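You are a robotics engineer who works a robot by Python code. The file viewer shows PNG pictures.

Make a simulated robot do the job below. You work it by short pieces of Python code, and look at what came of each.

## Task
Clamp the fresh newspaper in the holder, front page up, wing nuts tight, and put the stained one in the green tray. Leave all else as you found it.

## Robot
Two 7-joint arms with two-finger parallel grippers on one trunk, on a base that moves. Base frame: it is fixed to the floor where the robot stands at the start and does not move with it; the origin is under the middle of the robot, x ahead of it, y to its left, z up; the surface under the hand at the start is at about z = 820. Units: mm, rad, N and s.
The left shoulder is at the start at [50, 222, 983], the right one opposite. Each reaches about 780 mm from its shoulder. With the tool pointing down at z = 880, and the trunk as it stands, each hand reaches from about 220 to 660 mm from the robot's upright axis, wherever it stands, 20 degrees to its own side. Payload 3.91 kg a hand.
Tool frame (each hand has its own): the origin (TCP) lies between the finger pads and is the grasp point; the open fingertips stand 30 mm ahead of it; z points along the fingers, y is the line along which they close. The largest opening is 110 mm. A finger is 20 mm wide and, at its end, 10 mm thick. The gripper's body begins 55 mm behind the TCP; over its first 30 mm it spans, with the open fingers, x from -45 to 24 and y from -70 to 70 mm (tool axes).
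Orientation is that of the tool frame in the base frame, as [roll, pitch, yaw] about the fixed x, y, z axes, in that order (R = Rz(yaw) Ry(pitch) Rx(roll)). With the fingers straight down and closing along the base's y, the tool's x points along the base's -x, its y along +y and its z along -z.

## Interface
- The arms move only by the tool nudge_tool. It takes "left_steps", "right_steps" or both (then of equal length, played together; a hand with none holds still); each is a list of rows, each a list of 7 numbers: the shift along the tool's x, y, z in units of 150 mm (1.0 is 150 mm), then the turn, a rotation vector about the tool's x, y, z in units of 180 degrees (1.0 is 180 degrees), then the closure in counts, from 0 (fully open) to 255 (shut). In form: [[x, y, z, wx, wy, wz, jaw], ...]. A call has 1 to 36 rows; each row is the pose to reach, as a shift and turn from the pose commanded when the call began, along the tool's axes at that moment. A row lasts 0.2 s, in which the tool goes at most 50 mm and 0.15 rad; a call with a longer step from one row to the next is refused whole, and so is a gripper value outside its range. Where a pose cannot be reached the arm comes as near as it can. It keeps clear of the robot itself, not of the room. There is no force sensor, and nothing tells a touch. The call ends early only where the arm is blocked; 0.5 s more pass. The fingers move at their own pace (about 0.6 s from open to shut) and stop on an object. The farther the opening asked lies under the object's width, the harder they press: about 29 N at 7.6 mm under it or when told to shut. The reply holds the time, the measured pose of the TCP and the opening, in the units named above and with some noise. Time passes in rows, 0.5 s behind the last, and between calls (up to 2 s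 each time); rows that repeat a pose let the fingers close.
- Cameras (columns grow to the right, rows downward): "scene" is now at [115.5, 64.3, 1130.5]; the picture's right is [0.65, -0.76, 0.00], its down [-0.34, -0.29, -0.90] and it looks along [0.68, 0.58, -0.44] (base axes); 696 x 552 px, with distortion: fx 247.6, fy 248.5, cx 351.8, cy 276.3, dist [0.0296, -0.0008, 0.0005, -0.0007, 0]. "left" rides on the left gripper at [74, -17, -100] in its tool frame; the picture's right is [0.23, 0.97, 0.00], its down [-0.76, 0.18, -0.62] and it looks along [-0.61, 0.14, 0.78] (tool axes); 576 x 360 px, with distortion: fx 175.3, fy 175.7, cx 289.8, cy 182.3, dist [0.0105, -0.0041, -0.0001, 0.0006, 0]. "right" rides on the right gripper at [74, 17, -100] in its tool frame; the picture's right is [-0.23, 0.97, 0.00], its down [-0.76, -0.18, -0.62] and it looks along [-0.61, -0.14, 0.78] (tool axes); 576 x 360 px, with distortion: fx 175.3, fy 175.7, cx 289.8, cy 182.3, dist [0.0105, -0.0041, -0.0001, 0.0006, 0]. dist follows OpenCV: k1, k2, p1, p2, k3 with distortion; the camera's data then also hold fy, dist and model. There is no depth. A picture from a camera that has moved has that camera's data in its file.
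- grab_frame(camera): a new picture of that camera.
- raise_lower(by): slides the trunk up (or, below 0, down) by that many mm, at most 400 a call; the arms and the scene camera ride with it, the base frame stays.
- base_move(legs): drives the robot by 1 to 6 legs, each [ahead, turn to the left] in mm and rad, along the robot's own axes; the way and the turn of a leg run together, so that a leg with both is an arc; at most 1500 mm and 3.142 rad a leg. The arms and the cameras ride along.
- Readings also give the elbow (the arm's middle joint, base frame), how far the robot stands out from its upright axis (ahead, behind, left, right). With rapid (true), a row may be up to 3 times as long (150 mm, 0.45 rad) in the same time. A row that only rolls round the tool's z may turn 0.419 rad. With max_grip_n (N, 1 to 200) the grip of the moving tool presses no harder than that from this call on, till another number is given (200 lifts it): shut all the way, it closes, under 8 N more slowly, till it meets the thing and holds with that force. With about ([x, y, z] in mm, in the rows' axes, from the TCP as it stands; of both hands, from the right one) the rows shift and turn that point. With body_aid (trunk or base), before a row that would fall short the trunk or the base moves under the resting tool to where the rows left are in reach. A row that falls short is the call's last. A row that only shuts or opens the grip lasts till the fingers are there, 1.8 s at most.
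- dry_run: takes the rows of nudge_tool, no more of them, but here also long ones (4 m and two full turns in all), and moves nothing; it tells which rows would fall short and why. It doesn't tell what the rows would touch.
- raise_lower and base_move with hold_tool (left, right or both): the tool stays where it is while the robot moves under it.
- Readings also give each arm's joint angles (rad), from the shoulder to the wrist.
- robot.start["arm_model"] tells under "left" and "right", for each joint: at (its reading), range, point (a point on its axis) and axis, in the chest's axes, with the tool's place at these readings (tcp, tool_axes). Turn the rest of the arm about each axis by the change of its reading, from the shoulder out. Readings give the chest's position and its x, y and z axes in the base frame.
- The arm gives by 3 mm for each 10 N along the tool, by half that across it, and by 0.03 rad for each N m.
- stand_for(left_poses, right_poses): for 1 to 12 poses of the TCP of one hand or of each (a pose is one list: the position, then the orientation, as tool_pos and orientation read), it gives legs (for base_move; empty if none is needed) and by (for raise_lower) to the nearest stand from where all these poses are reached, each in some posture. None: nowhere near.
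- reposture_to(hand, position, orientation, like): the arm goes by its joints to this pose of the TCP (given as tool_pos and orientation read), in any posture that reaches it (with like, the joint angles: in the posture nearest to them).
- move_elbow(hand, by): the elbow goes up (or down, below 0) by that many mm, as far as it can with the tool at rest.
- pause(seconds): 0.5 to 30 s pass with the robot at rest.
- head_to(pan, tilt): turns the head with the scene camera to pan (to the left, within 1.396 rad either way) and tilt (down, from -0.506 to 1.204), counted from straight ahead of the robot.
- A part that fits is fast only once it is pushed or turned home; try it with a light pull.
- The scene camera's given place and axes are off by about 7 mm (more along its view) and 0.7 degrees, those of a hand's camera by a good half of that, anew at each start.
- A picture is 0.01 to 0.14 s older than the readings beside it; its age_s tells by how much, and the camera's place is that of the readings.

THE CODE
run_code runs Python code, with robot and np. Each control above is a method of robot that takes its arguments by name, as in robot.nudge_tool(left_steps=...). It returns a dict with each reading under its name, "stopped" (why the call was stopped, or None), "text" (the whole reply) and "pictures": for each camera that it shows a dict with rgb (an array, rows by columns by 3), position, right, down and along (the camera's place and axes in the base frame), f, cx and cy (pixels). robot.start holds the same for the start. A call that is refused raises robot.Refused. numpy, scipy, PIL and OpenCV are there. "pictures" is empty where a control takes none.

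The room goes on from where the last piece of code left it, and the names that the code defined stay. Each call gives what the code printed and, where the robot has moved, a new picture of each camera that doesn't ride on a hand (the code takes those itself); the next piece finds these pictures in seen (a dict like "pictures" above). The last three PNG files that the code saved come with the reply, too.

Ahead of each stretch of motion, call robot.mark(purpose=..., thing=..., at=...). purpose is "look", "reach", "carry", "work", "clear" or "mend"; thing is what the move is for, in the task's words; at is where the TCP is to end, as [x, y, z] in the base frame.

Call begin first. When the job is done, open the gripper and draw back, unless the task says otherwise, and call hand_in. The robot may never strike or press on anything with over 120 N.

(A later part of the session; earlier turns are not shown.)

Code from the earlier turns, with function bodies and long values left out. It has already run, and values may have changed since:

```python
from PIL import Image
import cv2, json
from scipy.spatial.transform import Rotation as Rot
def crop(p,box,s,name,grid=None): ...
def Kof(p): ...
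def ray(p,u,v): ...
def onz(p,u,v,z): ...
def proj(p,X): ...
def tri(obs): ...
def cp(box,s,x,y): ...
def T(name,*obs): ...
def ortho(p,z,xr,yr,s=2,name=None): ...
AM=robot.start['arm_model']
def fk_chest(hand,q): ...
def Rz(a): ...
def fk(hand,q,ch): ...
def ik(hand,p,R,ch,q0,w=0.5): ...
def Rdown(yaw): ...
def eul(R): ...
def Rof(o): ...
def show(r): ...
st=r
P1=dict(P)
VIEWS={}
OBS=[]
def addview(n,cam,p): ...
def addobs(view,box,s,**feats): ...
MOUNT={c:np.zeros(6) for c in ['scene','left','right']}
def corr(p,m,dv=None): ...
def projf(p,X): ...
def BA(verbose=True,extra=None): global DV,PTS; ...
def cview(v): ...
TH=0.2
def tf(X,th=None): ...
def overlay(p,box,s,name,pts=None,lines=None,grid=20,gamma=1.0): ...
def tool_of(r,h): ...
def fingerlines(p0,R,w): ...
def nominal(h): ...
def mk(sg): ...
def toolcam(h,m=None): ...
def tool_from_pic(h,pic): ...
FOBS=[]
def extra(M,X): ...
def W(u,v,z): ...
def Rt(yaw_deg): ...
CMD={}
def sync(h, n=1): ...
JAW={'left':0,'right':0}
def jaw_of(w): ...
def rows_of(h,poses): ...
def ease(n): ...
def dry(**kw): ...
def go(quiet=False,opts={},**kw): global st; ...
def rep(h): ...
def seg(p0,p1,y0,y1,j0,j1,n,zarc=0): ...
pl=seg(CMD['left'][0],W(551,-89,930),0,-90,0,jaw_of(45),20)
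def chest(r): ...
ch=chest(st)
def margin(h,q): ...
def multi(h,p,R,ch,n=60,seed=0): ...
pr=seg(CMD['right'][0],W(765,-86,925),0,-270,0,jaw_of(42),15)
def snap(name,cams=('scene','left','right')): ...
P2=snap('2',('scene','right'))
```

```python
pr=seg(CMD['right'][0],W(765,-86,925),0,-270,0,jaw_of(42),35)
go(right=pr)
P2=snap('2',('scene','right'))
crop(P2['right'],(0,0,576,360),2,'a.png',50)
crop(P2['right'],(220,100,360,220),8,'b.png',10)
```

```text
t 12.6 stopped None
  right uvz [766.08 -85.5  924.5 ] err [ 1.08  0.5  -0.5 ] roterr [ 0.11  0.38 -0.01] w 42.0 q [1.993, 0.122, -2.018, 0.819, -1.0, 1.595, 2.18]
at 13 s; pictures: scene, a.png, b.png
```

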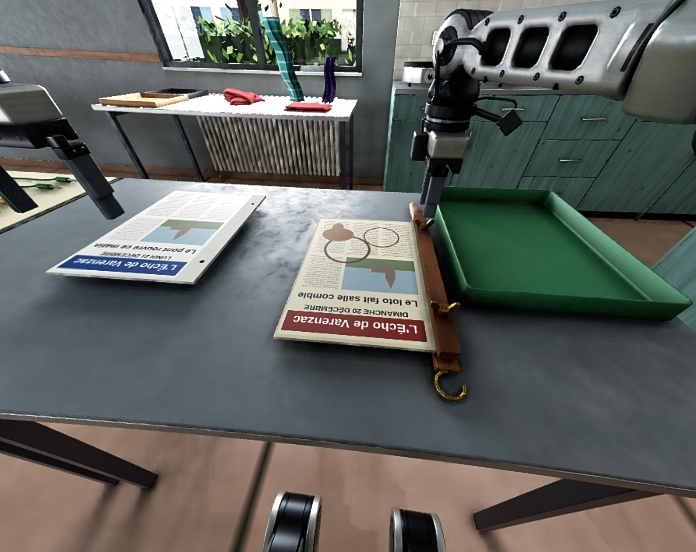

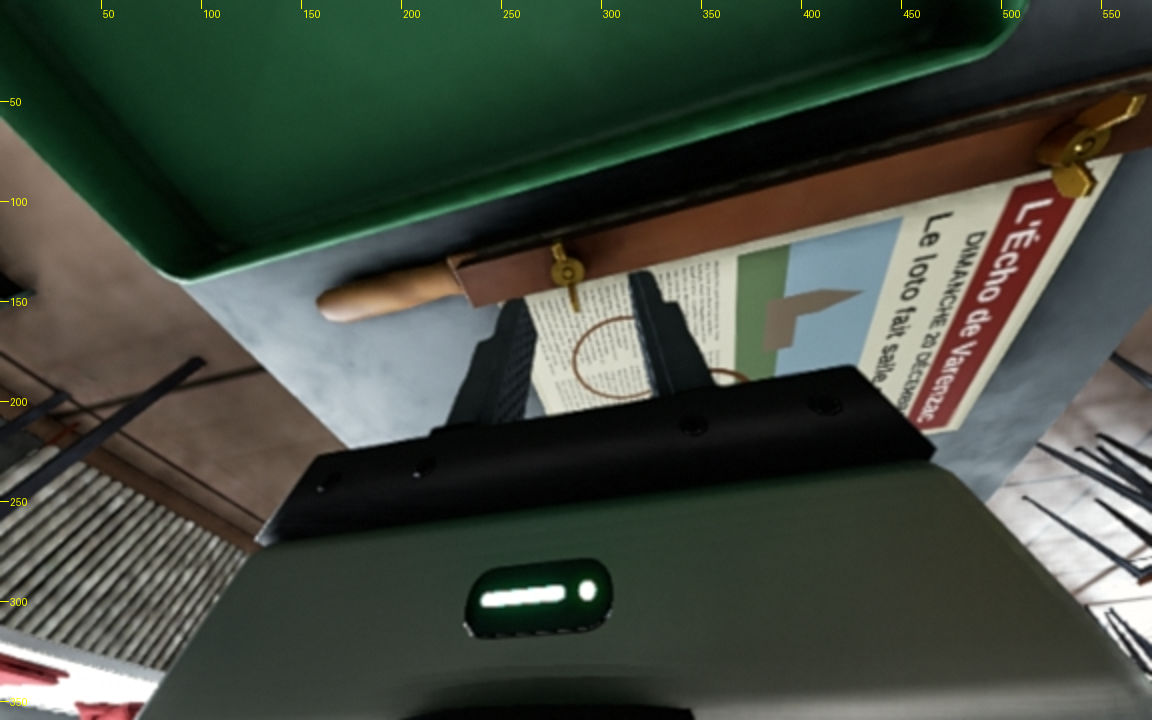

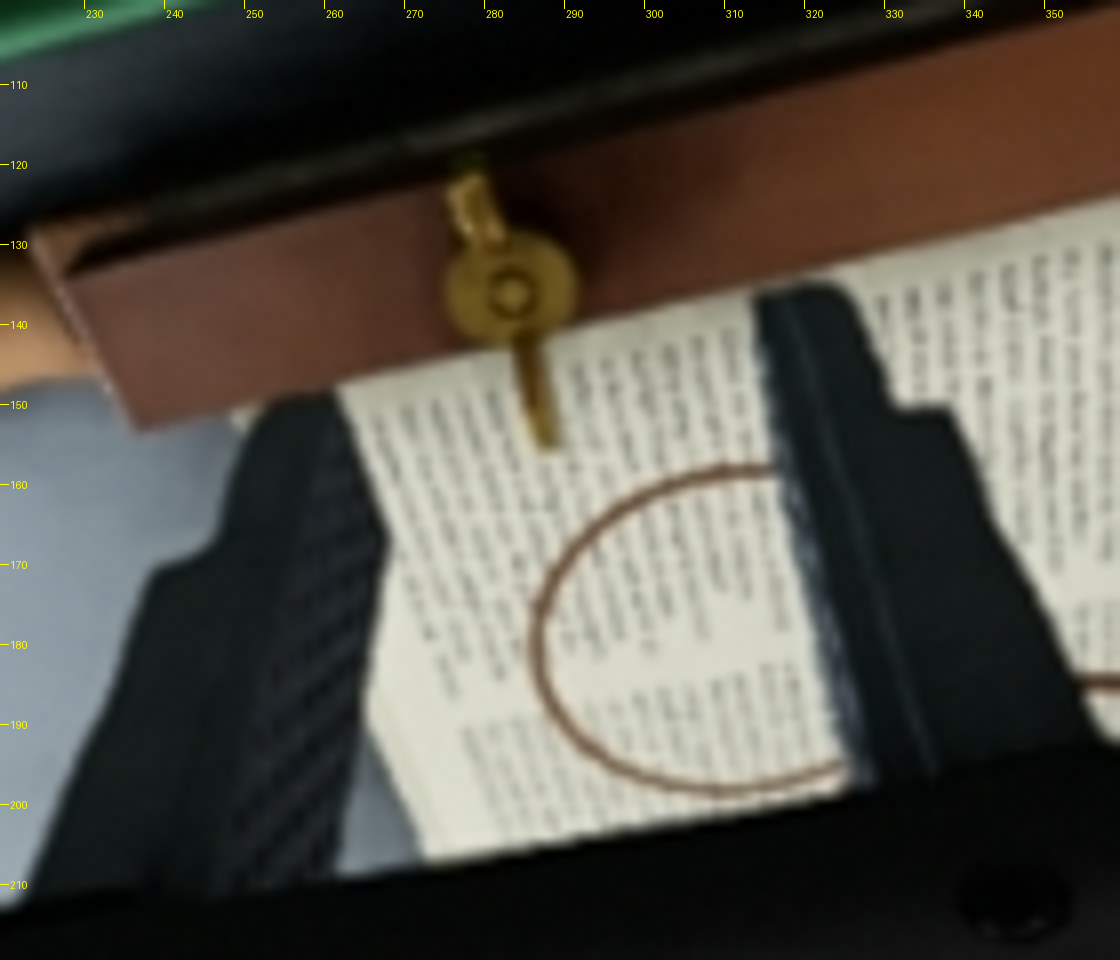

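```python
crop(P2['right'],(350,20,576,230),6,'a.png',20)
q0=np.array(st['left_joint angles'])
for tgt,yaw,qs in [((551,-60,960),-60,[1.89,-0.02,-1.62,1.55,1.89,-1.53,0.5]),((551,-60,960),-60,[2.29,-0.12,-2.03,1.55,2.38,-1.17,0.3]),((551,-60,960),-60,[2.03,-0.04,-1.76,1.55,-1.1,1.4,-2.6]),((560,100,990),-45,[2.1,0.3,-1.8,1.7,2.0,-1.5,0.5])]:
    q1,e=ik('left',W(*tgt),Rt(yaw),ch,qs);print(tgt,q1,round(e,2))
    for t in np.linspace(0,1,9):
        p,R,pts=fk('left',q0+(q1-q0)*t,ch)
        print('   ',round(t,2),tf(p),tf(R[:,2]),'elbow',tf(pts[3]),'wrist',tf(pts[5]))
```

```text
(551, -60, 960) [ 2.01  0.06 -1.51  1.54  2.01 -1.67  0.46] 0.0
    0.0 [589.03 409.22 975.2 ] [-0. -0. -1.] elbow [ 308.97  472.45 1137.63] wrist [ 589.32  409.32 1165.2 ]
    0.12 [563.3  454.18 947.48] [ 0.08 -0.22 -0.97] elbow [ 265.04  507.83 1075.97] wrist [ 547.99  496.38 1132.1 ]
    0.25 [565.82 445.46 903.03] [ 0.13 -0.45 -0.88] elbow [ 261.82  522.18 1000.91] wrist [ 541.78  531.46 1070.74]
    0.38 [595.14 386.6  872.88] [ 0.1  -0.64 -0.76] elbow [300.08 514.34 936.44] wrist [ 577.08  508.48 1017.52]
    0.5 [629.49 291.17 875.21] [-0.02 -0.74 -0.67] elbow [367.62 485.05 903.17] wrist [ 633.38  432.03 1002.66]
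    0.62 [643.39 179.25 905.45] [-0.17 -0.72 -0.67] elbow [443.21 436.88 911.87] wrist [ 675.77  316.21 1033.1 ]
    0.75 [625.56  72.58 941.84] [-0.26 -0.57 -0.78] elbow [503.45 373.87 960.28] wrist [ 675.61  181.4  1089.33]
    0.88 [586.48 -10.68 962.09] [-0.21 -0.32 -0.92] elbow [ 530.06  301.05 1034.2 ] wrist [ 627.24   49.64 1137.58]
    1.0 [551. -60. 960.] [ 0. -0. -1.] elbow [ 515.3   223.97 1112.28] wrist [ 550.98  -60.01 1150.  ]
(551, -60, 960) [ 2.4   0.   -1.95  1.54  2.44 -1.35  0.21] 0.0
    0.0 [589.03 409.22 975.2 ] [-0. -0. -1.] elbow [ 308.97  472.45 1137.63] wrist [ 589.32  409.32 1165.2 ]
    0.12 [565.71 448.26 947.72] [ 0.11 -0.29 -0.95] elbow [ 260.89  508.85 1073.55] wrist [ 544.21  502.4  1128.57]
    0.25 [577.09 425.29 908.64] [ 0.18 -0.56 -0.81] elbow [262.45 522.39 995.97] wrist [ 543.32  532.34 1061.94]
    0.38 [613.24 347.2  894.63] [ 0.12 -0.77 -0.63] elbow [311.94 511.92 936.73] wrist [ 589.65  493.61 1013.41]
    0.5 [641.03 233.85 917.98] [-0.04 -0.86 -0.51] elbow [389.31 478.73 920.51] wrist [ 649.45  396.88 1015.2 ]
    0.62 [633.66 112.77 958.71] [-0.24 -0.8  -0.54] elbow [464.28 426.27 955.44] wrist [ 679.26  265.67 1061.88]
    0.75 [594.49  11.78 983.65] [-0.34 -0.62 -0.71] elbow [ 508.07  359.56 1030.7 ] wrist [ 658.81  129.45 1118.25]
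    0.88 [555.59 -48.47 977.33] [-0.26 -0.34 -0.91] elbow [ 503.9   284.45 1121.47] wrist [ 604.06   15.18 1149.67]
    1.0 [551. -60. 960.] [ 0. -0. -1.] elbow [ 452.17  206.84 1198.66] wrist [ 550.98  -60.01 1150.  ]
(551, -60, 960) [ 2.13  0.06 -1.64  1.54 -1.01  1.56 -2.74] 0.0
    0.0 [589.03 409.22 975.2 ] [-0. -0. -1.] elbow [ 308.97  472.45 1137.63] wrist [ 589.32  409.32 1165.2 ]
    0.12 [641.8  517.35 968.31] [ 0.5   0.1  -0.86] elbow [ 263.69  507.93 1075.91] wrist [ 546.76  497.95 1131.69]
    0.25 [698.9  566.16 968.33] [ 0.83  0.18 -0.53] elbow [ 261.47  522.21 1000.68] wrist [ 541.69  531.91 1069.39]
    0.38 [768.24 520.87 998.5 ] [ 0.99  0.08 -0.1 ] elbow [302.54 514.11 937.96] wrist [ 579.86  505.18 1017.66]
    0.5 [ 809.97  375.69 1070.97] [ 0.91 -0.25  0.33] elbow [372.77 484.49 909.53] wrist [ 637.44  423.72 1007.5 ]
    0.62 [ 765.6   168.5  1142.46] [ 0.47 -0.71  0.52] elbow [448.61 436.03 925.71] wrist [ 676.96  303.91 1042.92]
    0.75 [ 642.38  -16.2  1134.25] [-0.15 -0.97  0.18] elbow [505.04 372.94 982.24] wrist [ 671.34  168.42 1099.94]
    0.88 [ 543.24  -94.72 1034.97] [-0.41 -0.71 -0.57] elbow [ 523.82  300.37 1062.2 ] wrist [ 620.65   40.8  1143.34]
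    1.0 [551. -60. 960.] [ 0. -0. -1.] elbow [ 498.96  223.84 1142.  ] wrist [ 550.99  -60.   1150.  ]
(560, 100, 990) [ 2.24  0.56 -1.7   1.82  2.17 -1.66  0.46] 0.0
    0.0 [589.03 409.22 975.2 ] [-0. -0. -1.] elbow [ 308.97  472.45 1137.63] wrist [ 589.32  409.32 1165.2 ]
    0.12 [557.8  446.33 959.9 ] [ 0.07 -0.18 -0.98] elbow [ 261.9   501.75 1093.37] wrist [ 544.81  479.85 1146.47]
    0.25 [550.09 440.87 930.17] [ 0.11 -0.37 -0.92] elbow [ 248.47  518.58 1035.29] wrist [ 528.47  511.6  1105.19]
    0.38 [565.13 397.56 909.18] [ 0.1  -0.54 -0.83] elbow [270.58 522.08 982.83] wrist [ 545.63  500.37 1067.77]
    0.5 [587.31 328.   910.37] [ 0.03 -0.64 -0.77] elbow [319.92 512.25 953.64] wrist [ 582.23  449.35 1056.48]
    0.62 [598.9  248.12 931.02] [-0.08 -0.63 -0.77] elbow [380.46 489.94 958.53] wrist [ 613.9   368.49 1077.25]
    0.75 [592.48 174.81 957.37] [-0.15 -0.51 -0.84] elbow [433.12 456.72 998.71] wrist [ 620.78  272.53 1117.85]
    0.88 [574.9  122.46 977.1 ] [-0.13 -0.29 -0.95] elbow [ 461.07  414.67 1065.72] wrist [ 598.72  178.   1157.23]
    1.0 [560. 100. 990.] [ 0.  0. -1.] elbow [ 454.07  366.14 1144.2 ] wrist [ 559.99   99.99 1180.  ]
at 13 s; pictures: a.png
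```

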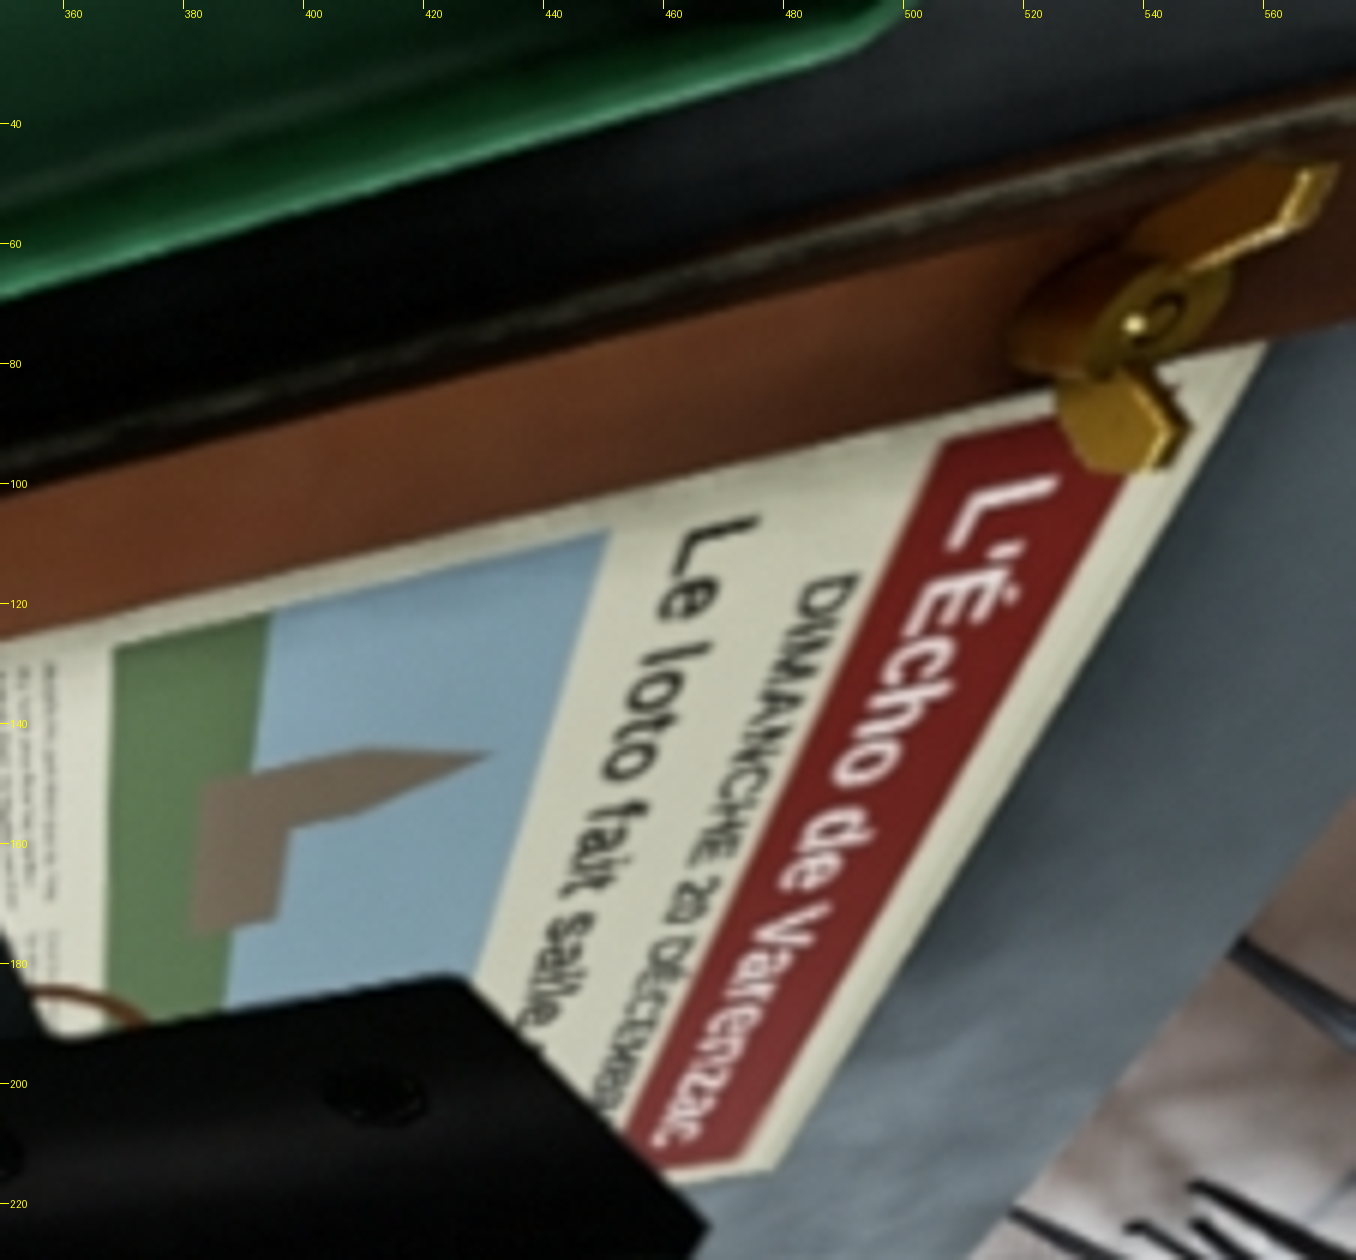

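```python
addobs('R2',(350,20),6,n1=(1152,314),os1=(611,530),og1=(113,648),och=(497,756),r2=(944,440),r3=(741,1157),ocl=(775,1170))
addobs('R2',(220,100),8,n2=(512,292),tbfl=(136,432),tbfr=(68,278),w2l=(548,448),w2r=(463,183))
addobs('S1',(390,190),14,tbfl=(338,338),tbfr=(490,345))
for x,y,a,b in [(10,-21,332,388),(-10,-21,390,540),(10,21,753,294)]: FOBS.append(('right',np.array([x*0.93,y,30.]),np.array(cp((220,100),8,a,b))))
for i in range(8): FOBS[i][1][0]*=0.93
BA(extra=extra)
for k in ['n1','n2','fh1','fh2','r1','tb1','tb2','tbfl','tbfr','bb1','bb2','hook']: print(k,tf(PTS[k]))
robot.mark(purpose="reach",thing="near wing nut",at=list(W(551,-89,925)))
go(left=seg(CMD['left'][0],W(570,340,1010),0,-15,0,jaw_of(42),4))
q1,e=ik('left',W(551,-50,990),Rt(-60),chest(st),[2.3,0.05,-1.85,1.6,2.35,-1.45,0.3]);print(q1,e)
try:
    st=robot.reposture_to(hand='left',position=list(W(551,-50,990)),orientation=list(eul(Rt(-60))),like=list(q1))
    CMD['left']=[W(551,-50,990),Rt(-60)]
    show(st);rep('left');rep('right')
except robot.Refused as e: print('refused',e)
```

```text
scene [ 1.84  0.65 -4.6 ] [-0.58 -0.04 -0.53]
left [-0.6   2.37  6.35] [ 0.14 -0.41 -0.26]
right [0.72 3.96 1.43] [ 0.28 -0.12  0.28]
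S0 rms 0.37 [ 0.29 -0.49 -0.37] []
L0 rms 0.58 [-0.07 -0.11  0.3 ] [('ocl', np.float64(1.7))]
R0 rms 0.21 [-0.22  0.84 -0.26] []
S0b rms 0.46 [0.19 0.63 0.24] []
S1 rms 0.38 [-0.03 -0.09  0.09] [('w1l', np.float64(1.4))]
L1 rms 0.17 [-0.46 -0.12  0.1 ] []
R1 rms 0.4 [-0.11  0.44 -0.14] [('w1l', np.float64(1.5))]
R2 rms 0.37 [ 0.42 -1.75  0.02] []
n1 [552.46 -89.13 859.33]
n2 [770.64 -85.23 857.99]
fh1 [626.42 296.62 843.35]
fh2 [842.29 298.31 844.67]
r1 [513.13 -67.33 835.38]
tb1 [492.82 -78.23 847.45]
tb2 [ 492.97 -101.13  848.56]
tbfl [829.42 -73.32 848.71]
tbfr [828.44 -96.76 849.12]
bb1 [482.59 -76.9  828.5 ]
bb2 [ 483.58 -102.96  829.32]
hook [ 466.51 -105.58  824.69]
t 14.0 stopped None
  left uvz [ 569.61  341.03 1009.6 ] err [-0.39  1.03 -0.4 ] roterr [ 0.13 -0.09  0.07] w 42.2 q [-0.244, 2.213, 0.557, 1.754, 2.227, -1.667, 0.215]
[ 2.35  0.06 -1.81  1.5   2.36 -1.49  0.26] 0.0002307063134292487
stopped: None
  time 19.9
  left_tool_pos [551.4, 60.2, 989.6]
  left_orientation [3.14, 0.0, 2.295]
  left_gripper_width 42.2
  left_joint angles [2.276, 0.073, -1.728, 1.496, 2.278, -1.548, 0.309]
  right_tool_pos [767.8, 68.3, 924.8]
  right_orientation [3.136, 0.002, -1.37]
  right_gripper_width 42.0
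  right_joint angles [2.011, 0.113, -2.065, 0.819, -0.955, 1.578, 2.166]
  robot x, y, heading [193.6, 38.5, 0.202]
  chest position [191.7, 41.6, 983.3]
  left uvz [552.37 -50.55 989.6 ] err [ 1.37 -0.55 -0.4 ] roterr [ 0.05 -0.08  0.03] w 42.2 q [2.276, 0.073, -1.728, 1.496, 2.278, -1.548, 0.309]
  right uvz [766.06 -85.6  924.8 ] err [ 1.06  0.4  -0.2 ] roterr [0.11 0.32 0.05] w 42.0 q [2.011, 0.113, -2.065, 0.819, -0.955, 1.578, 2.166]
at 20 s; pictures: scene
```

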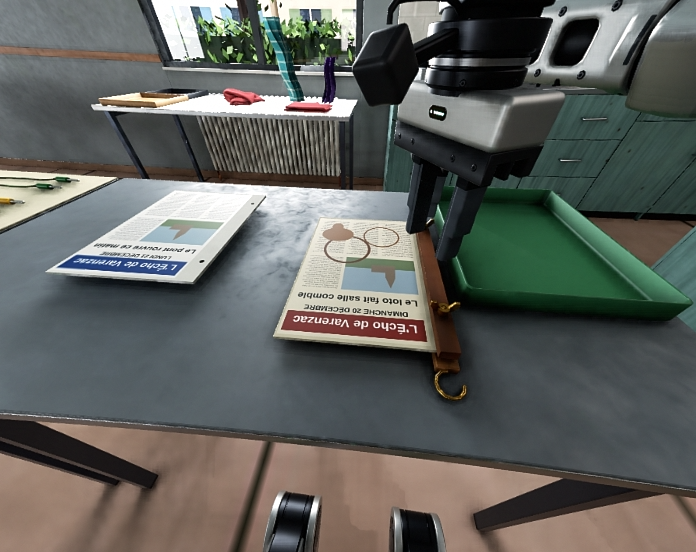

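```python
P3=snap('3',('left',))
go(left=seg(CMD['left'][0],W(552,-89,915),-60,-90,JAW['left'],JAW['left'],6))
P4=snap('4')
crop(P3['left'],(0,0,576,260),3,'a.png',50)
crop(P4['left'],(0,0,576,260),3,'b.png',50)
crop(P4['left'],(220,100,360,220),8,'c.png',10)
```

```text
t 21.5 stopped None
  left uvz [553.56 -89.97 914.7 ] err [ 1.56 -0.97 -0.3 ] roterr [-0.11  0.03  0.13] w 42.2 q [2.107, -0.042, -1.742, 1.494, 2.128, -1.44, -0.119]
at 21 s; pictures: scene, a.png, b.png, c.png
```

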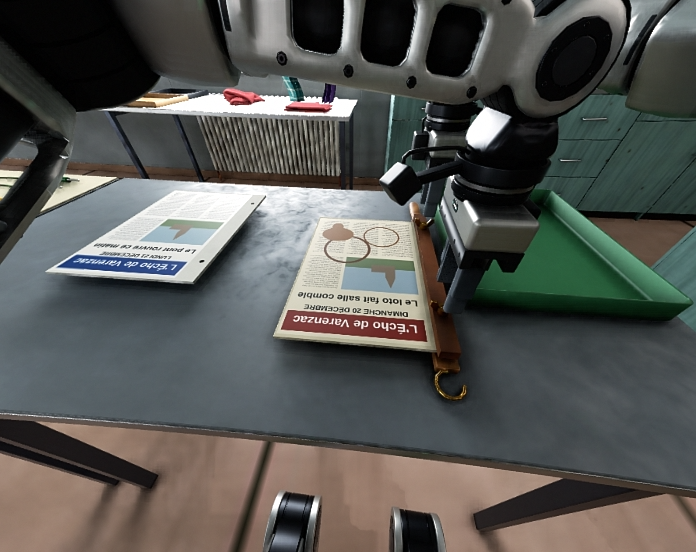

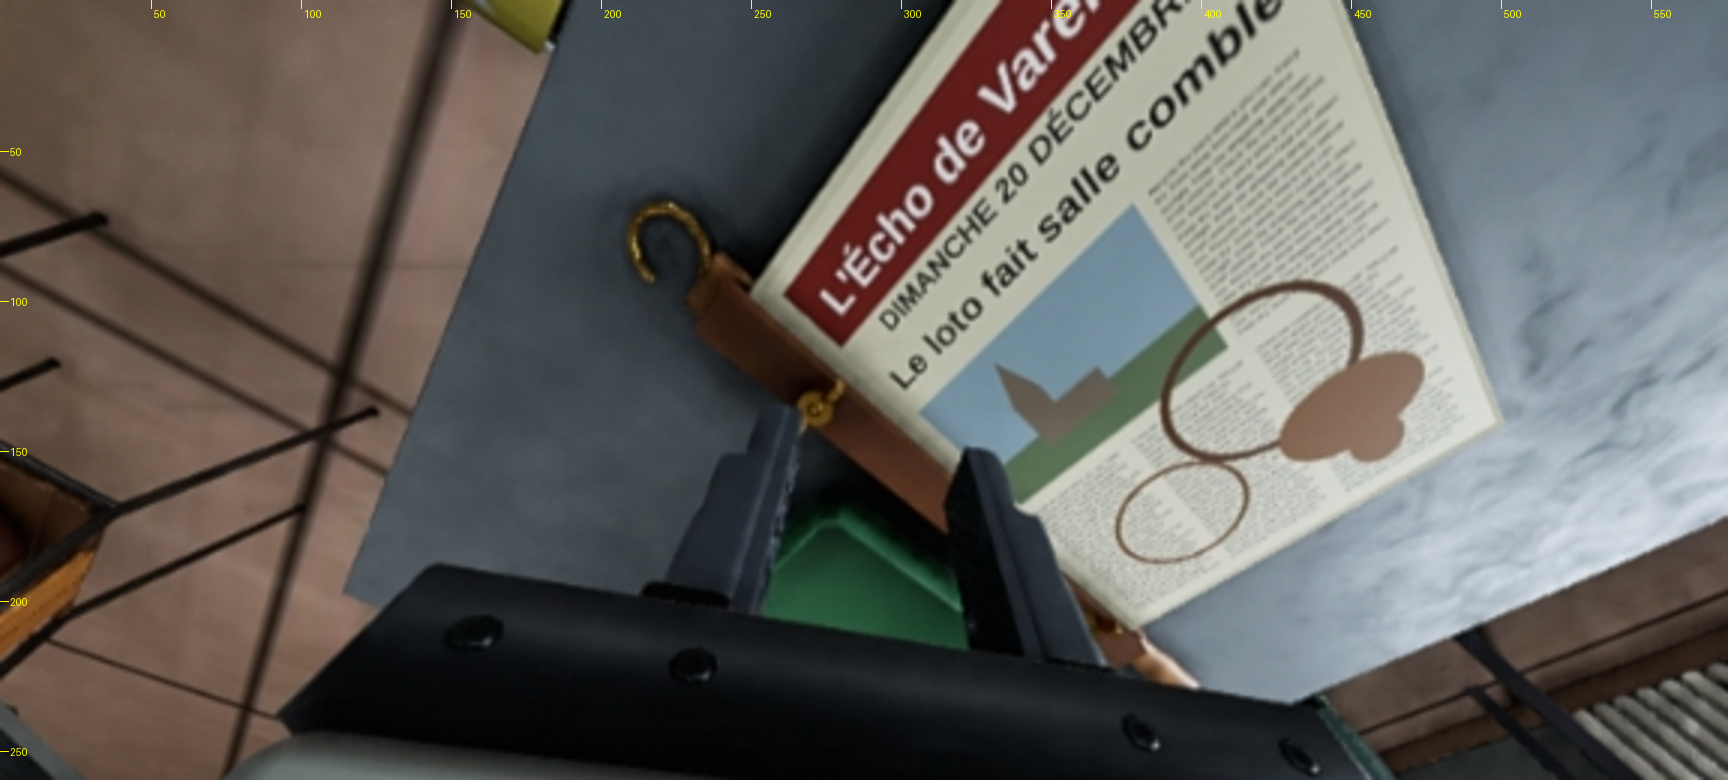

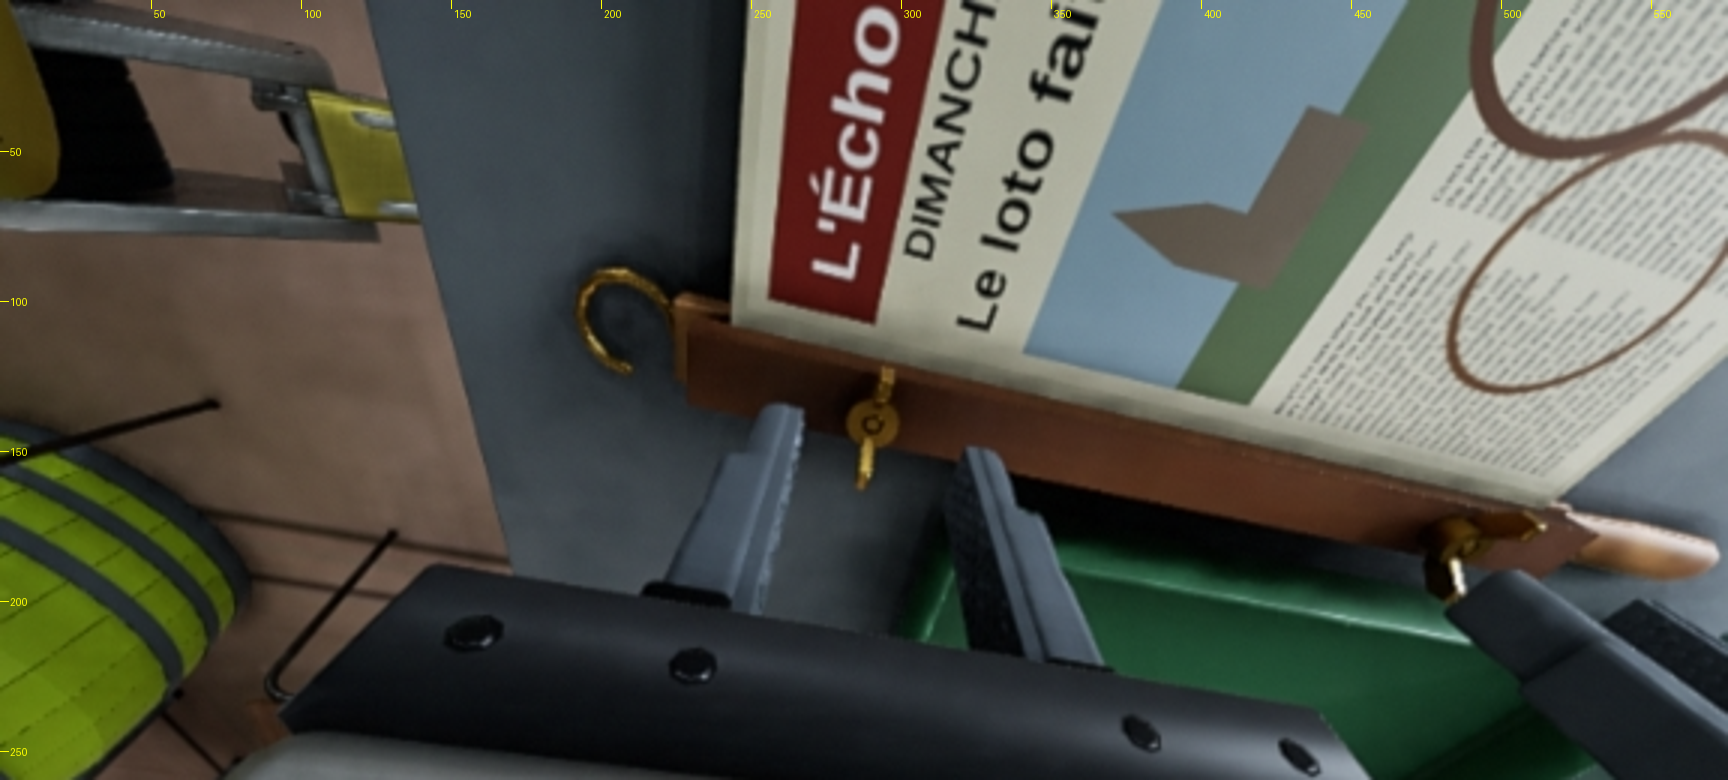

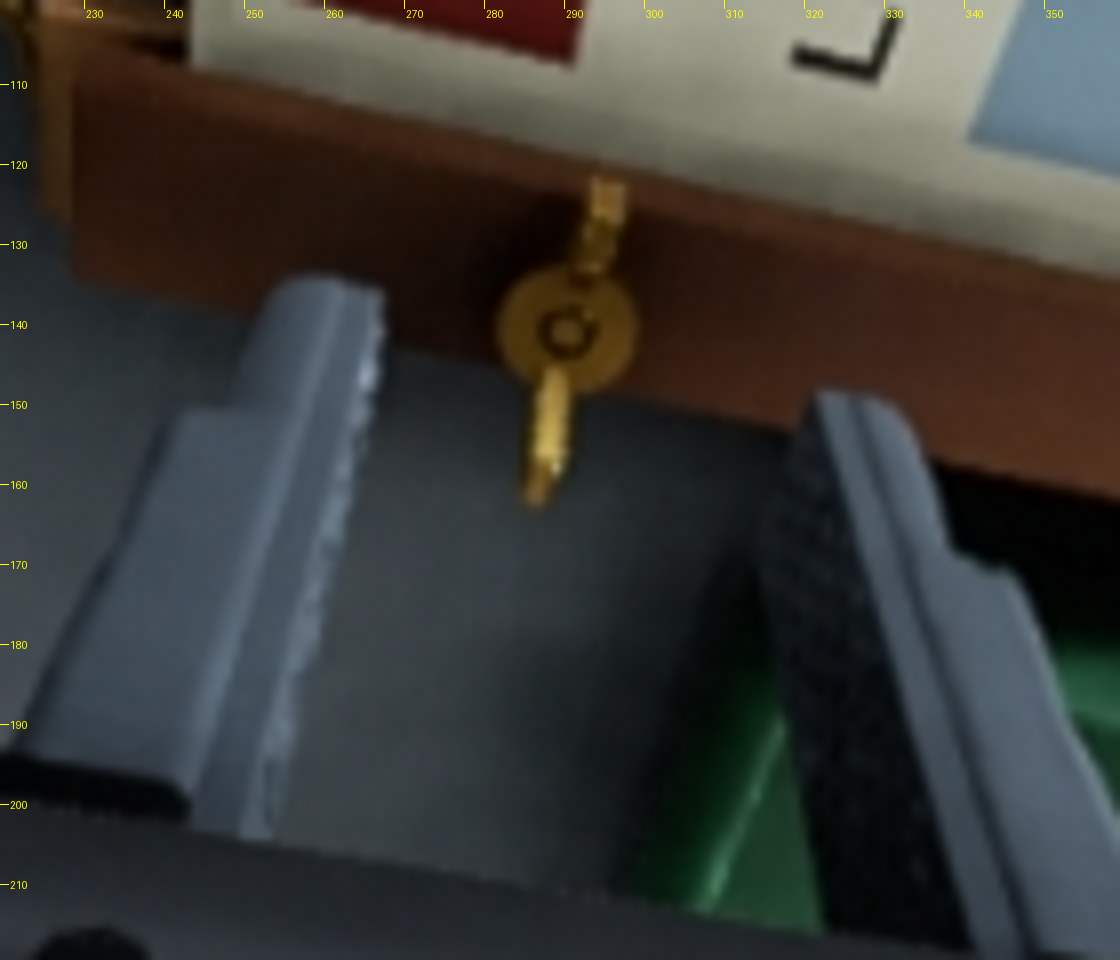

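```python
addobs('L3',(0,0),3,r1=(783,294),r2=(842,347),os1=(919,411),os2=(1135,205),og2=(1228,346),och=(995,363),ofl=(1503,422),n1=(815,409),hook=(648,277))
addobs('L4',(0,0),3,r1=(768,298),og1=(1250,405),och=(1110,214),hook=(626,368),n2=(1467,543))
addobs('L4',(220,100),8,n1=(567,331),tb2=(72,274),r2=(575,68),os1=(968,141))
for x,y,a,b in [(10,-21,385,288),(10,21,820,390),(-10,21,757,540)]: FOBS.append(('left',np.array([x*0.93,y,30.]),np.array(cp((220,100),8,a,b))))
OBS[:]=[o for o in OBS if not (o[0]=='L0' and o[1]=='ocl') and o[1]!='w1l']
BA(extra=extra)
print(extra(MOUNT,None).reshape(-1,2).T*0.6)
for k in ['n1','n2','w1r','fh1','fh2','r1','r3','ofl','tb1','tb2','tbfl','tbfr','bb1','bb2','hook']: print(k,tf(PTS[k]))
for h,v,k in (('left','L4','n1'),('right','R2','n2')):
    pic=VIEWS[v][1];p0,R=tool_from_pic(h,pic)
    dv=DV[v]
    o=[o for o in OBS if o[0]==v and o[1]==k][0]
    print(h,'tool from pic',tf(p0),'dv',tf(dv[:3]),'reading',tf(st[h+'_tool_pos']),'fk',tf(fk(h,st[h+'_joint angles'],chest(st))[0]),'cmd',tf(CMD[h][0]))
    for z in (858,859,860): 
        X=onz(corr(pic,MOUNT[h]),o[2],o[3],z);print('   z',z,'nut-tool',tf(X-p0))
crop(P4['right'],(420,20,576,160),8,'a.png',20)
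crop(P4['left'],(450,150,576,230),10,'b.png',20)
```

```text
scene [ 1.95  0.82 -5.16] [-0.61  0.03 -0.48]
left [-0.5   2.39  6.56] [ 0.11 -0.48 -0.22]
right [0.79 4.07 1.29] [ 0.31 -0.18  0.35]
S0 rms 0.34 [ 0.24 -0.33 -0.31] []
L0 rms 0.37 [-0.42 -0.08  0.22] []
R0 rms 0.22 [-0.45  0.45 -0.31] []
S0b rms 0.45 [0.14 0.54 0.26] []
S1 rms 0.34 [-0.02 -0.17  0.03] []
L1 rms 0.17 [-0.38 -0.27  0.07] []
R1 rms 0.33 [-0.21 -0.11 -0.21] []
R2 rms 0.35 [ 0.45 -3.01  0.18] []
L3 rms 0.45 [ 0.48  0.61 -0.25] [('hook', np.float64(1.1))]
L4 rms 0.47 [0.17 0.4  0.3 ] []
[[ 0.2   0.1  -0.17  0.14  0.09 -0.44  0.06 -0.03  1.01  0.62 -1.36  0.43
  -1.64 -0.93]
 [ 0.08 -0.23 -0.1  -0.18 -0.07  0.2   0.15  0.12  0.19 -0.42  0.68  1.28
  -0.07  0.25]]
n1 [551.6  -89.94 859.16]
n2 [770.62 -86.09 857.62]
w1r [ 551.57 -104.25  869.95]
fh1 [626.7  296.16 842.93]
fh2 [842.84 297.46 844.14]
r1 [512.5  -67.95 835.2 ]
r3 [510.39 123.25 835.37]
ofl [813.49 132.15 835.64]
tb1 [492.02 -78.85 847.45]
tb2 [ 492.17 -101.75  848.51]
tbfl [829.46 -74.51 848.37]
tbfr [828.49 -97.99 848.74]
bb1 [481.77 -77.43 828.58]
bb2 [ 482.7  -103.54  829.39]
hook [ 465.27 -105.63  825.3 ]
left tool from pic [552.36 -88.46 914.12] dv [0.24 0.36 0.3 ] reading [553.56 -89.97 914.7 ] fk [553.25 -90.41 914.11] cmd [552. -89. 915.]
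   z 858 nut-tool [ -1.07  -2.2  -56.12]
   z 859 nut-tool [ -1.17  -1.74 -55.12]
   z 860 nut-tool [ -1.27  -1.28 -54.12]
right tool from pic [764.92 -83.19 924.84] dv [-0.16 -3.04  0.18] reading [766.12 -85.82 924.7 ] fk [766.   -86.6  924.03] cmd [765. -86. 925.]
   z 858 nut-tool [  5.74   0.05 -66.84]
   z 859 nut-tool [  5.6   -0.36 -65.84]
   z 860 nut-tool [  5.47  -0.78 -64.84]
at 21 s; pictures: a.png, b.png
```

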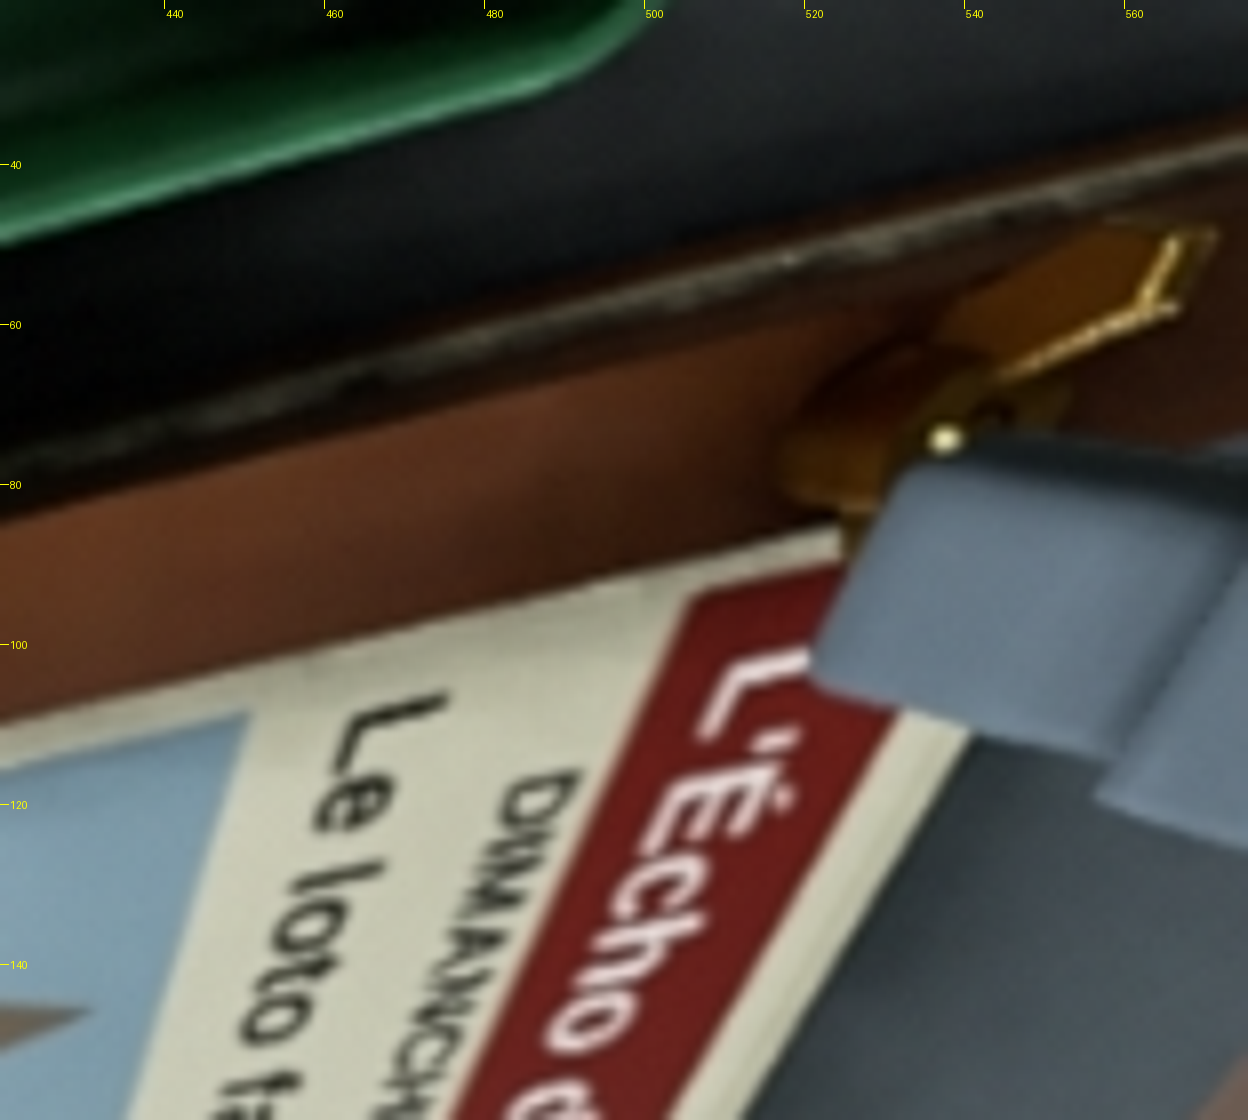

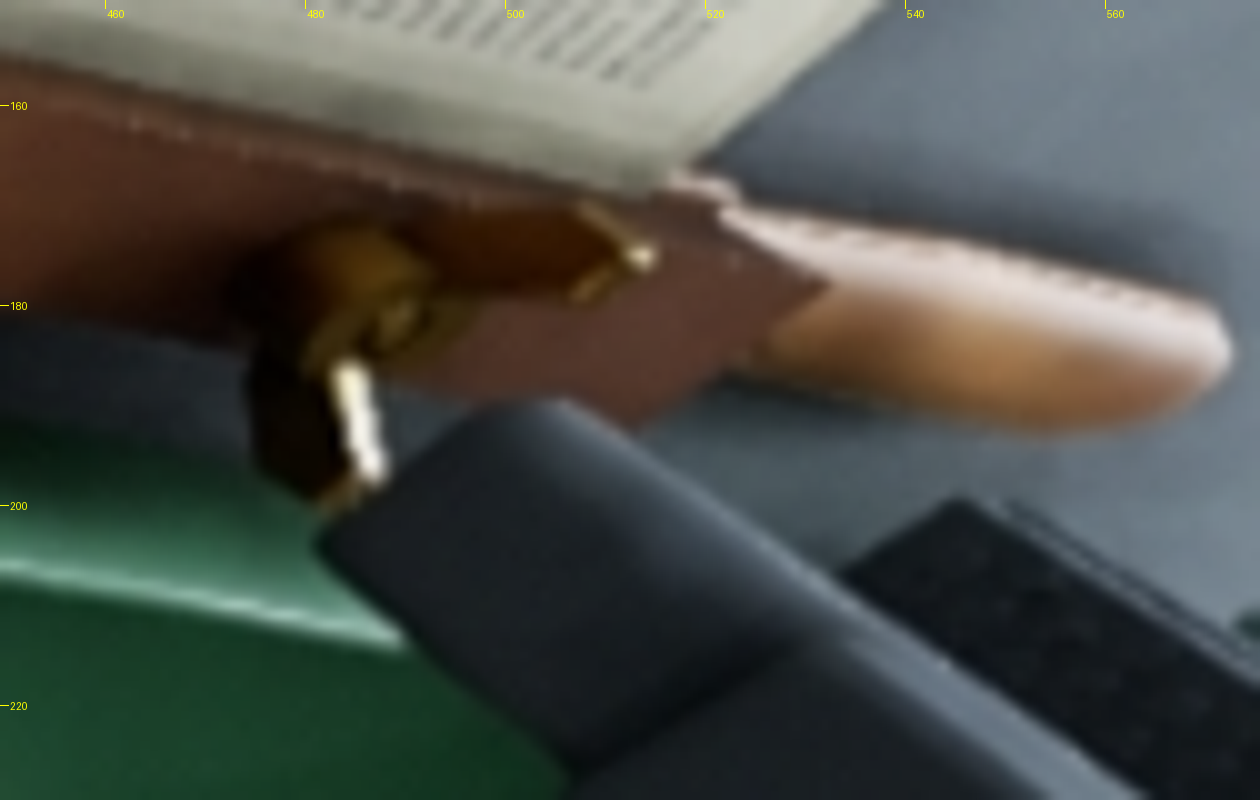

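```python
c=cview('L4');a=onz(c,*cp((220,100),8,608,178),866);b=onz(c,*cp((220,100),8,535,505),866);print('span',np.linalg.norm(a-b),tf(a),tf(b))
a=onz(c,*cp((220,100),8,497,328),858.5);b=onz(c,*cp((220,100),8,638,335),858.5);print('hub',np.linalg.norm(a-b))
a=onz(c,*cp((220,100),8,542,330),858.5);b=onz(c,*cp((220,100),8,592,333),858.5);print('stud ring',np.linalg.norm(a-b))
robot.mark(purpose="reach",thing="wing nuts",at=list(W(770.7,-86.1,881.5)))
NL=np.array([551.0,-90.6]);NR=np.array([770.7,-86.1])
def desc(h,p1,yaw,j1,n):
    p0=CMD[h][0];s=ease(n);out=[]
    for t in s:
        tx=min(1,t*1.8)
        out.append((np.r_[p0[:2]+(p1-p0)[:2]*tx,p0[2]+(p1[2]-p0[2])*t],Rt(yaw),JAW[h]+(j1-JAW[h])*t))
    return out
go(left=desc('left',W(*NL,881.5),-90,jaw_of(32),5),right=desc('right',W(*NR,881.5),-270,jaw_of(32),5))
P5=snap('5')
def multi_crop(items,name):
    ims=[]
    for p,box,s in items:
        crop(p,box,s,'_t.png',10 if s>=5 else 50);ims.append(Image.open('_t.png').convert('RGB').copy())
    Wd=sum(i.width for i in ims);H=max(i.height for i in ims)
    o=Image.new('RGB',(Wd,H));x=0
    for i in ims: o.paste(i,(x,0));x+=i.width
    o.save(name);import os;os.remove('_t.png')
def gam(p,g=0.6):
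    q=dict(p);q['rgb']=(255*(p['rgb']/255.)**g).astype(np.uint8);return q
overlay(toolcam('left')|{'rgb':P5['left']['rgb']},(240,110,340,200),8,'a.png',pts=[(0,0,23)],grid=10,gamma=0.7)
overlay(toolcam('right')|{'rgb':P5['right']['rgb']},(240,110,340,200),8,'b.png',pts=[(0,0,23)],grid=10,gamma=0.7)
multi_crop([(gam(P5['left']),(450,140,576,260),6),(gam(P5['right']),(456,20,576,150),6)],'c.png')
```

```text
span 40.423228426691 [551.   -69.19 866.  ] [ 552.19 -109.6   866.  ]
hub 16.487397911991806
stud ring 5.850335232139471
t 23.0 stopped None
  left uvz [551.42 -90.45 880.9 ] err [ 0.42  0.15 -0.6 ] roterr [-0.17  0.03  0.01] w 32.5 q [2.053, -0.049, -1.777, 1.539, 2.072, -1.377, -0.086]
  right uvz [770.18 -84.9  881.6 ] err [-0.52  1.2   0.1 ] roterr [0.11 0.32 0.05] w 31.7 q [1.95, 0.127, -2.084, 0.867, -0.984, 1.492, 2.187]
at 23 s; pictures: scene, a.png, b.png, c.png
```

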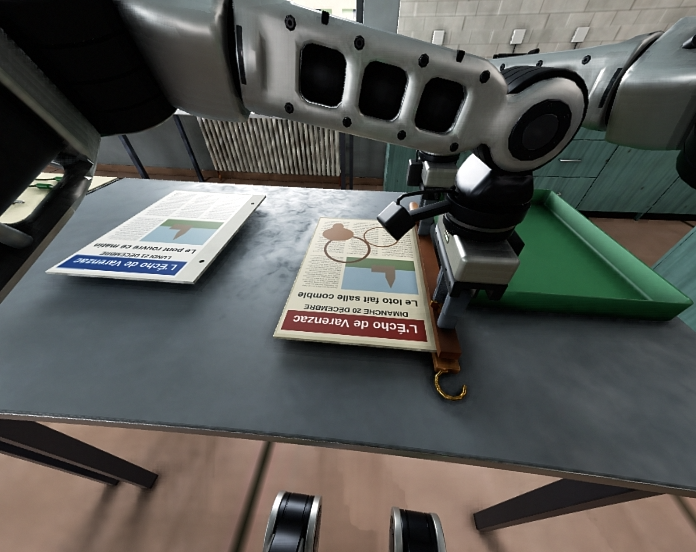

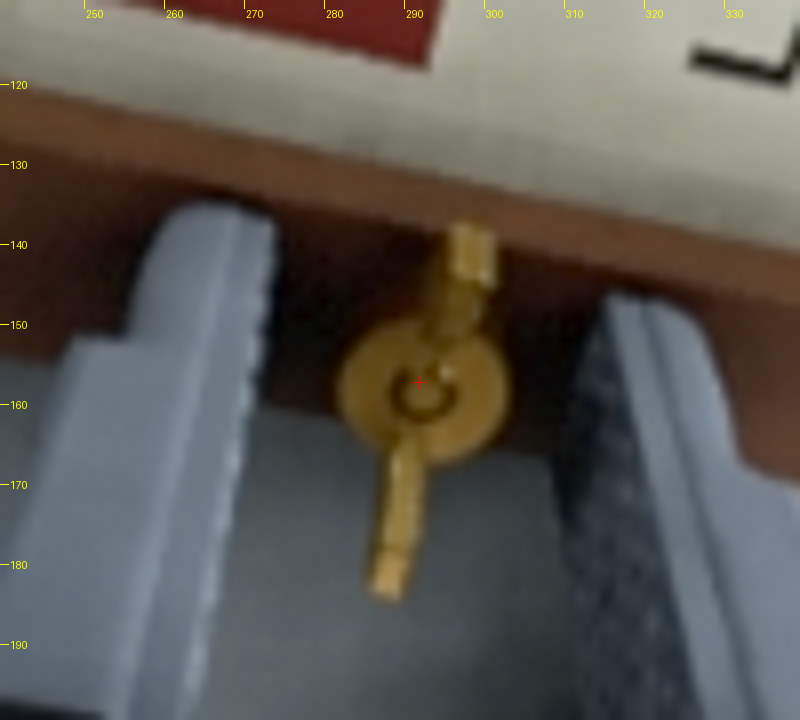

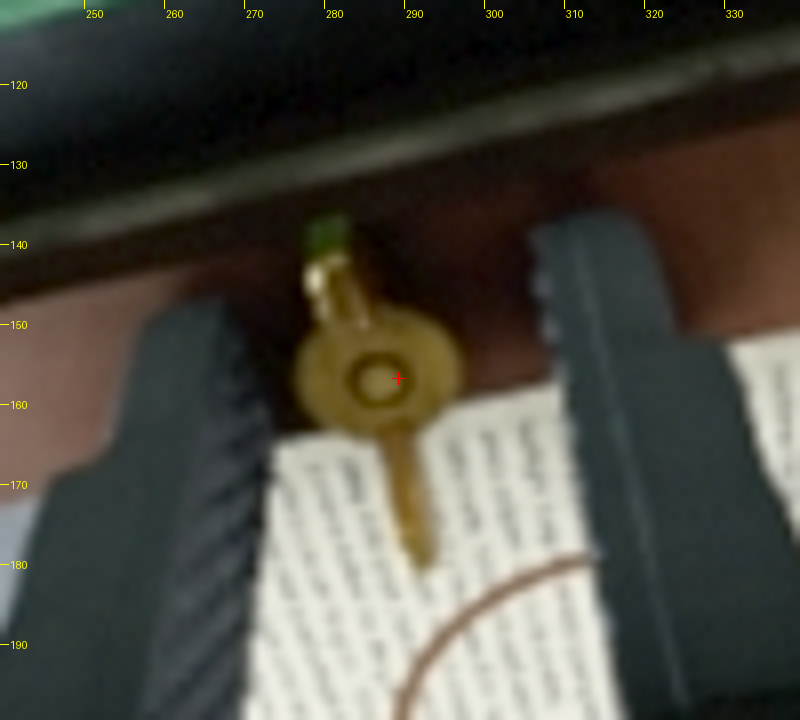

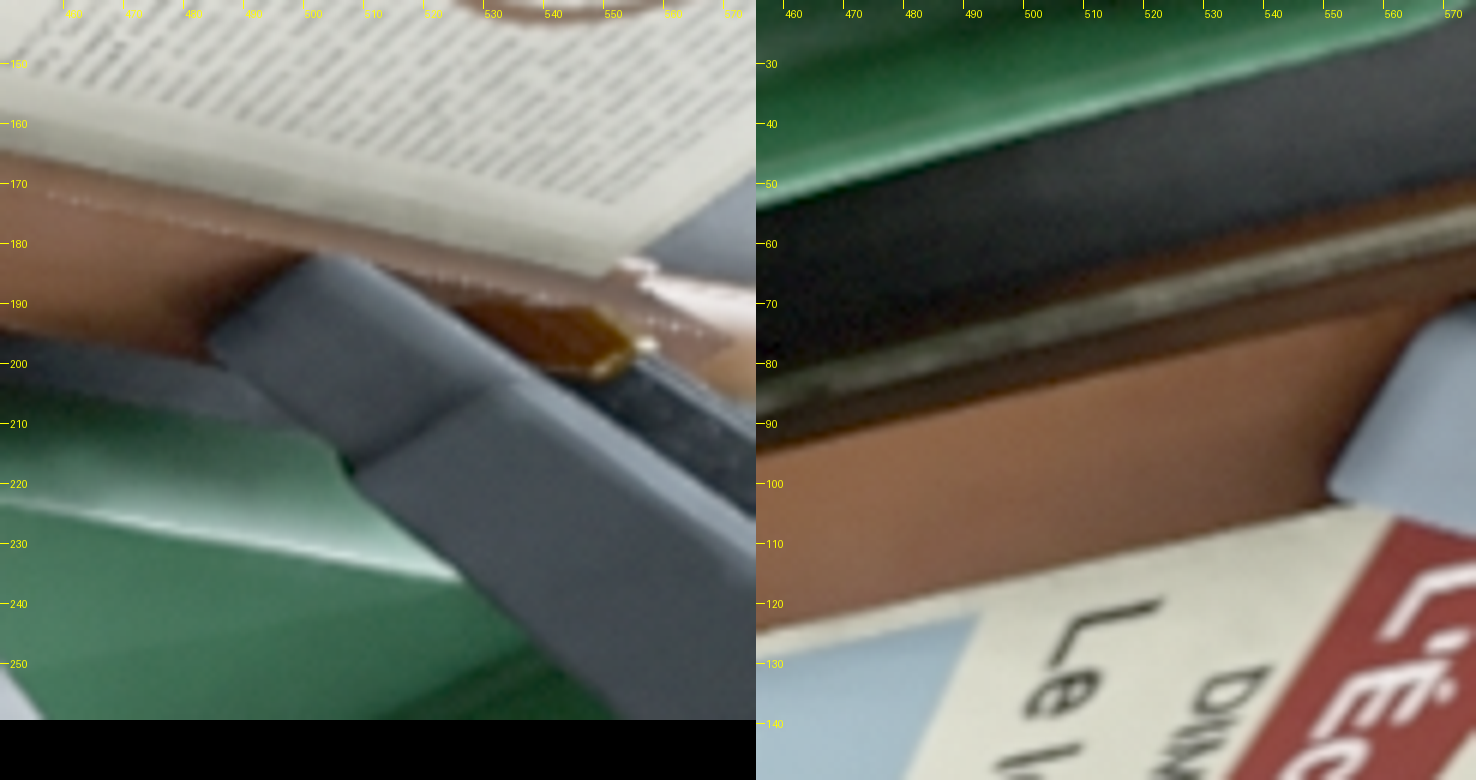

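```python
from scipy import ndimage as ndi
def rect_tool(h,rgb,zt,half=25,s=8,c0=(0,0)):
    # rectified view of the tool-frame plane z=zt ; rows: tool x (down = -x), cols: tool y
    g=np.arange(-half*s,half*s+1)/s
    X,Y=np.meshgrid(c0[0]-g,c0[1]+g,indexing='ij')
    uv=projf(toolcam(h),np.c_[X.ravel(),Y.ravel(),np.full(X.size,zt)])
    return cv2.remap(rgb,uv[:,0].reshape(X.shape).astype('f4'),uv[:,1].reshape(X.shape).astype('f4'),cv2.INTER_CUBIC)
def find_ring(h,rgb,zt,search=5):
    s=8;half=14
    im=rect_tool(h,rgb,zt,half,s).astype(float);g=np.log(im[...,0]+im[...,1]+20)
    k=np.arange(-5*s,5*s+1)/s;rr=np.hypot(*np.meshgrid(k,k))
    ring=np.exp(-((rr-2.5)/0.5)**2);out=np.exp(-((rr-4.0)/0.5)**2)
    ker=out/out.sum()-ring/ring.sum()
    sc=cv2.filter2D(g,-1,ker);c=half*s;w=search*s
    sub=sc[c-w:c+w+1,c-w:c+w+1];i,j=np.unravel_index(sub.argmax(),sub.shape)
    return np.array([-(i-w)/s,(j-w)/s]),round(sub.max(),2)
for h in ('left','right'): print(h,find_ring(h,P5[h]['rgb'],23))
NR=NR+np.array([1.5,0]);NL=NL+np.array([0.2,-0.6])
robot.mark(purpose="work",thing="wing nuts",at=list(W(*NR,881.5)))
def hold(h,j,n,p=None,R=None): return [(CMD[h][0] if p is None else p,CMD[h][1] if R is None else R,j)]*n
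go(left=hold('left',JAW['left'],1,W(*NL,881.5))+hold('left',255,3,W(*NL,881.5)),right=hold('right',JAW['right'],1,W(*NR,881.5))+hold('right',255,3,W(*NR,881.5)))
def look2(name='a.png',box=(245,110,335,200),s=8,g=0.7):
    o={h:robot.grab_frame(camera=h)['pictures'][h] for h in ('left','right')}
    multi_crop([(gam(o[h],g),box,s) for h in o],name);return o
P6=look2()
for h in ('left','right'): print(h,find_ring(h,P6[h]['rgb'],23))
```

```text
left (array([-1.5,  0.5]), np.float64(0.44))
right (array([ 0.25, -1.88]), np.float64(0.37))
t 24.1 stopped None
  left uvz [551.83 -90.44 881.  ] err [ 0.63  0.76 -0.5 ] roterr [-0.17  0.03  0.01] w 15.0 q [2.053, -0.047, -1.778, 1.538, 2.072, -1.377, -0.086]
  right uvz [772.36 -84.22 881.4 ] err [ 0.16  1.88 -0.1 ] roterr [0.11 0.38 0.05] w 14.8 q [1.943, 0.119, -2.082, 0.846, -0.984, 1.499, 2.176]
left (array([-1.25,  0.25]), np.float64(0.31))
right (array([-2.88,  2.88]), np.float64(0.45))
at 24 s; pictures: scene, a.png
```

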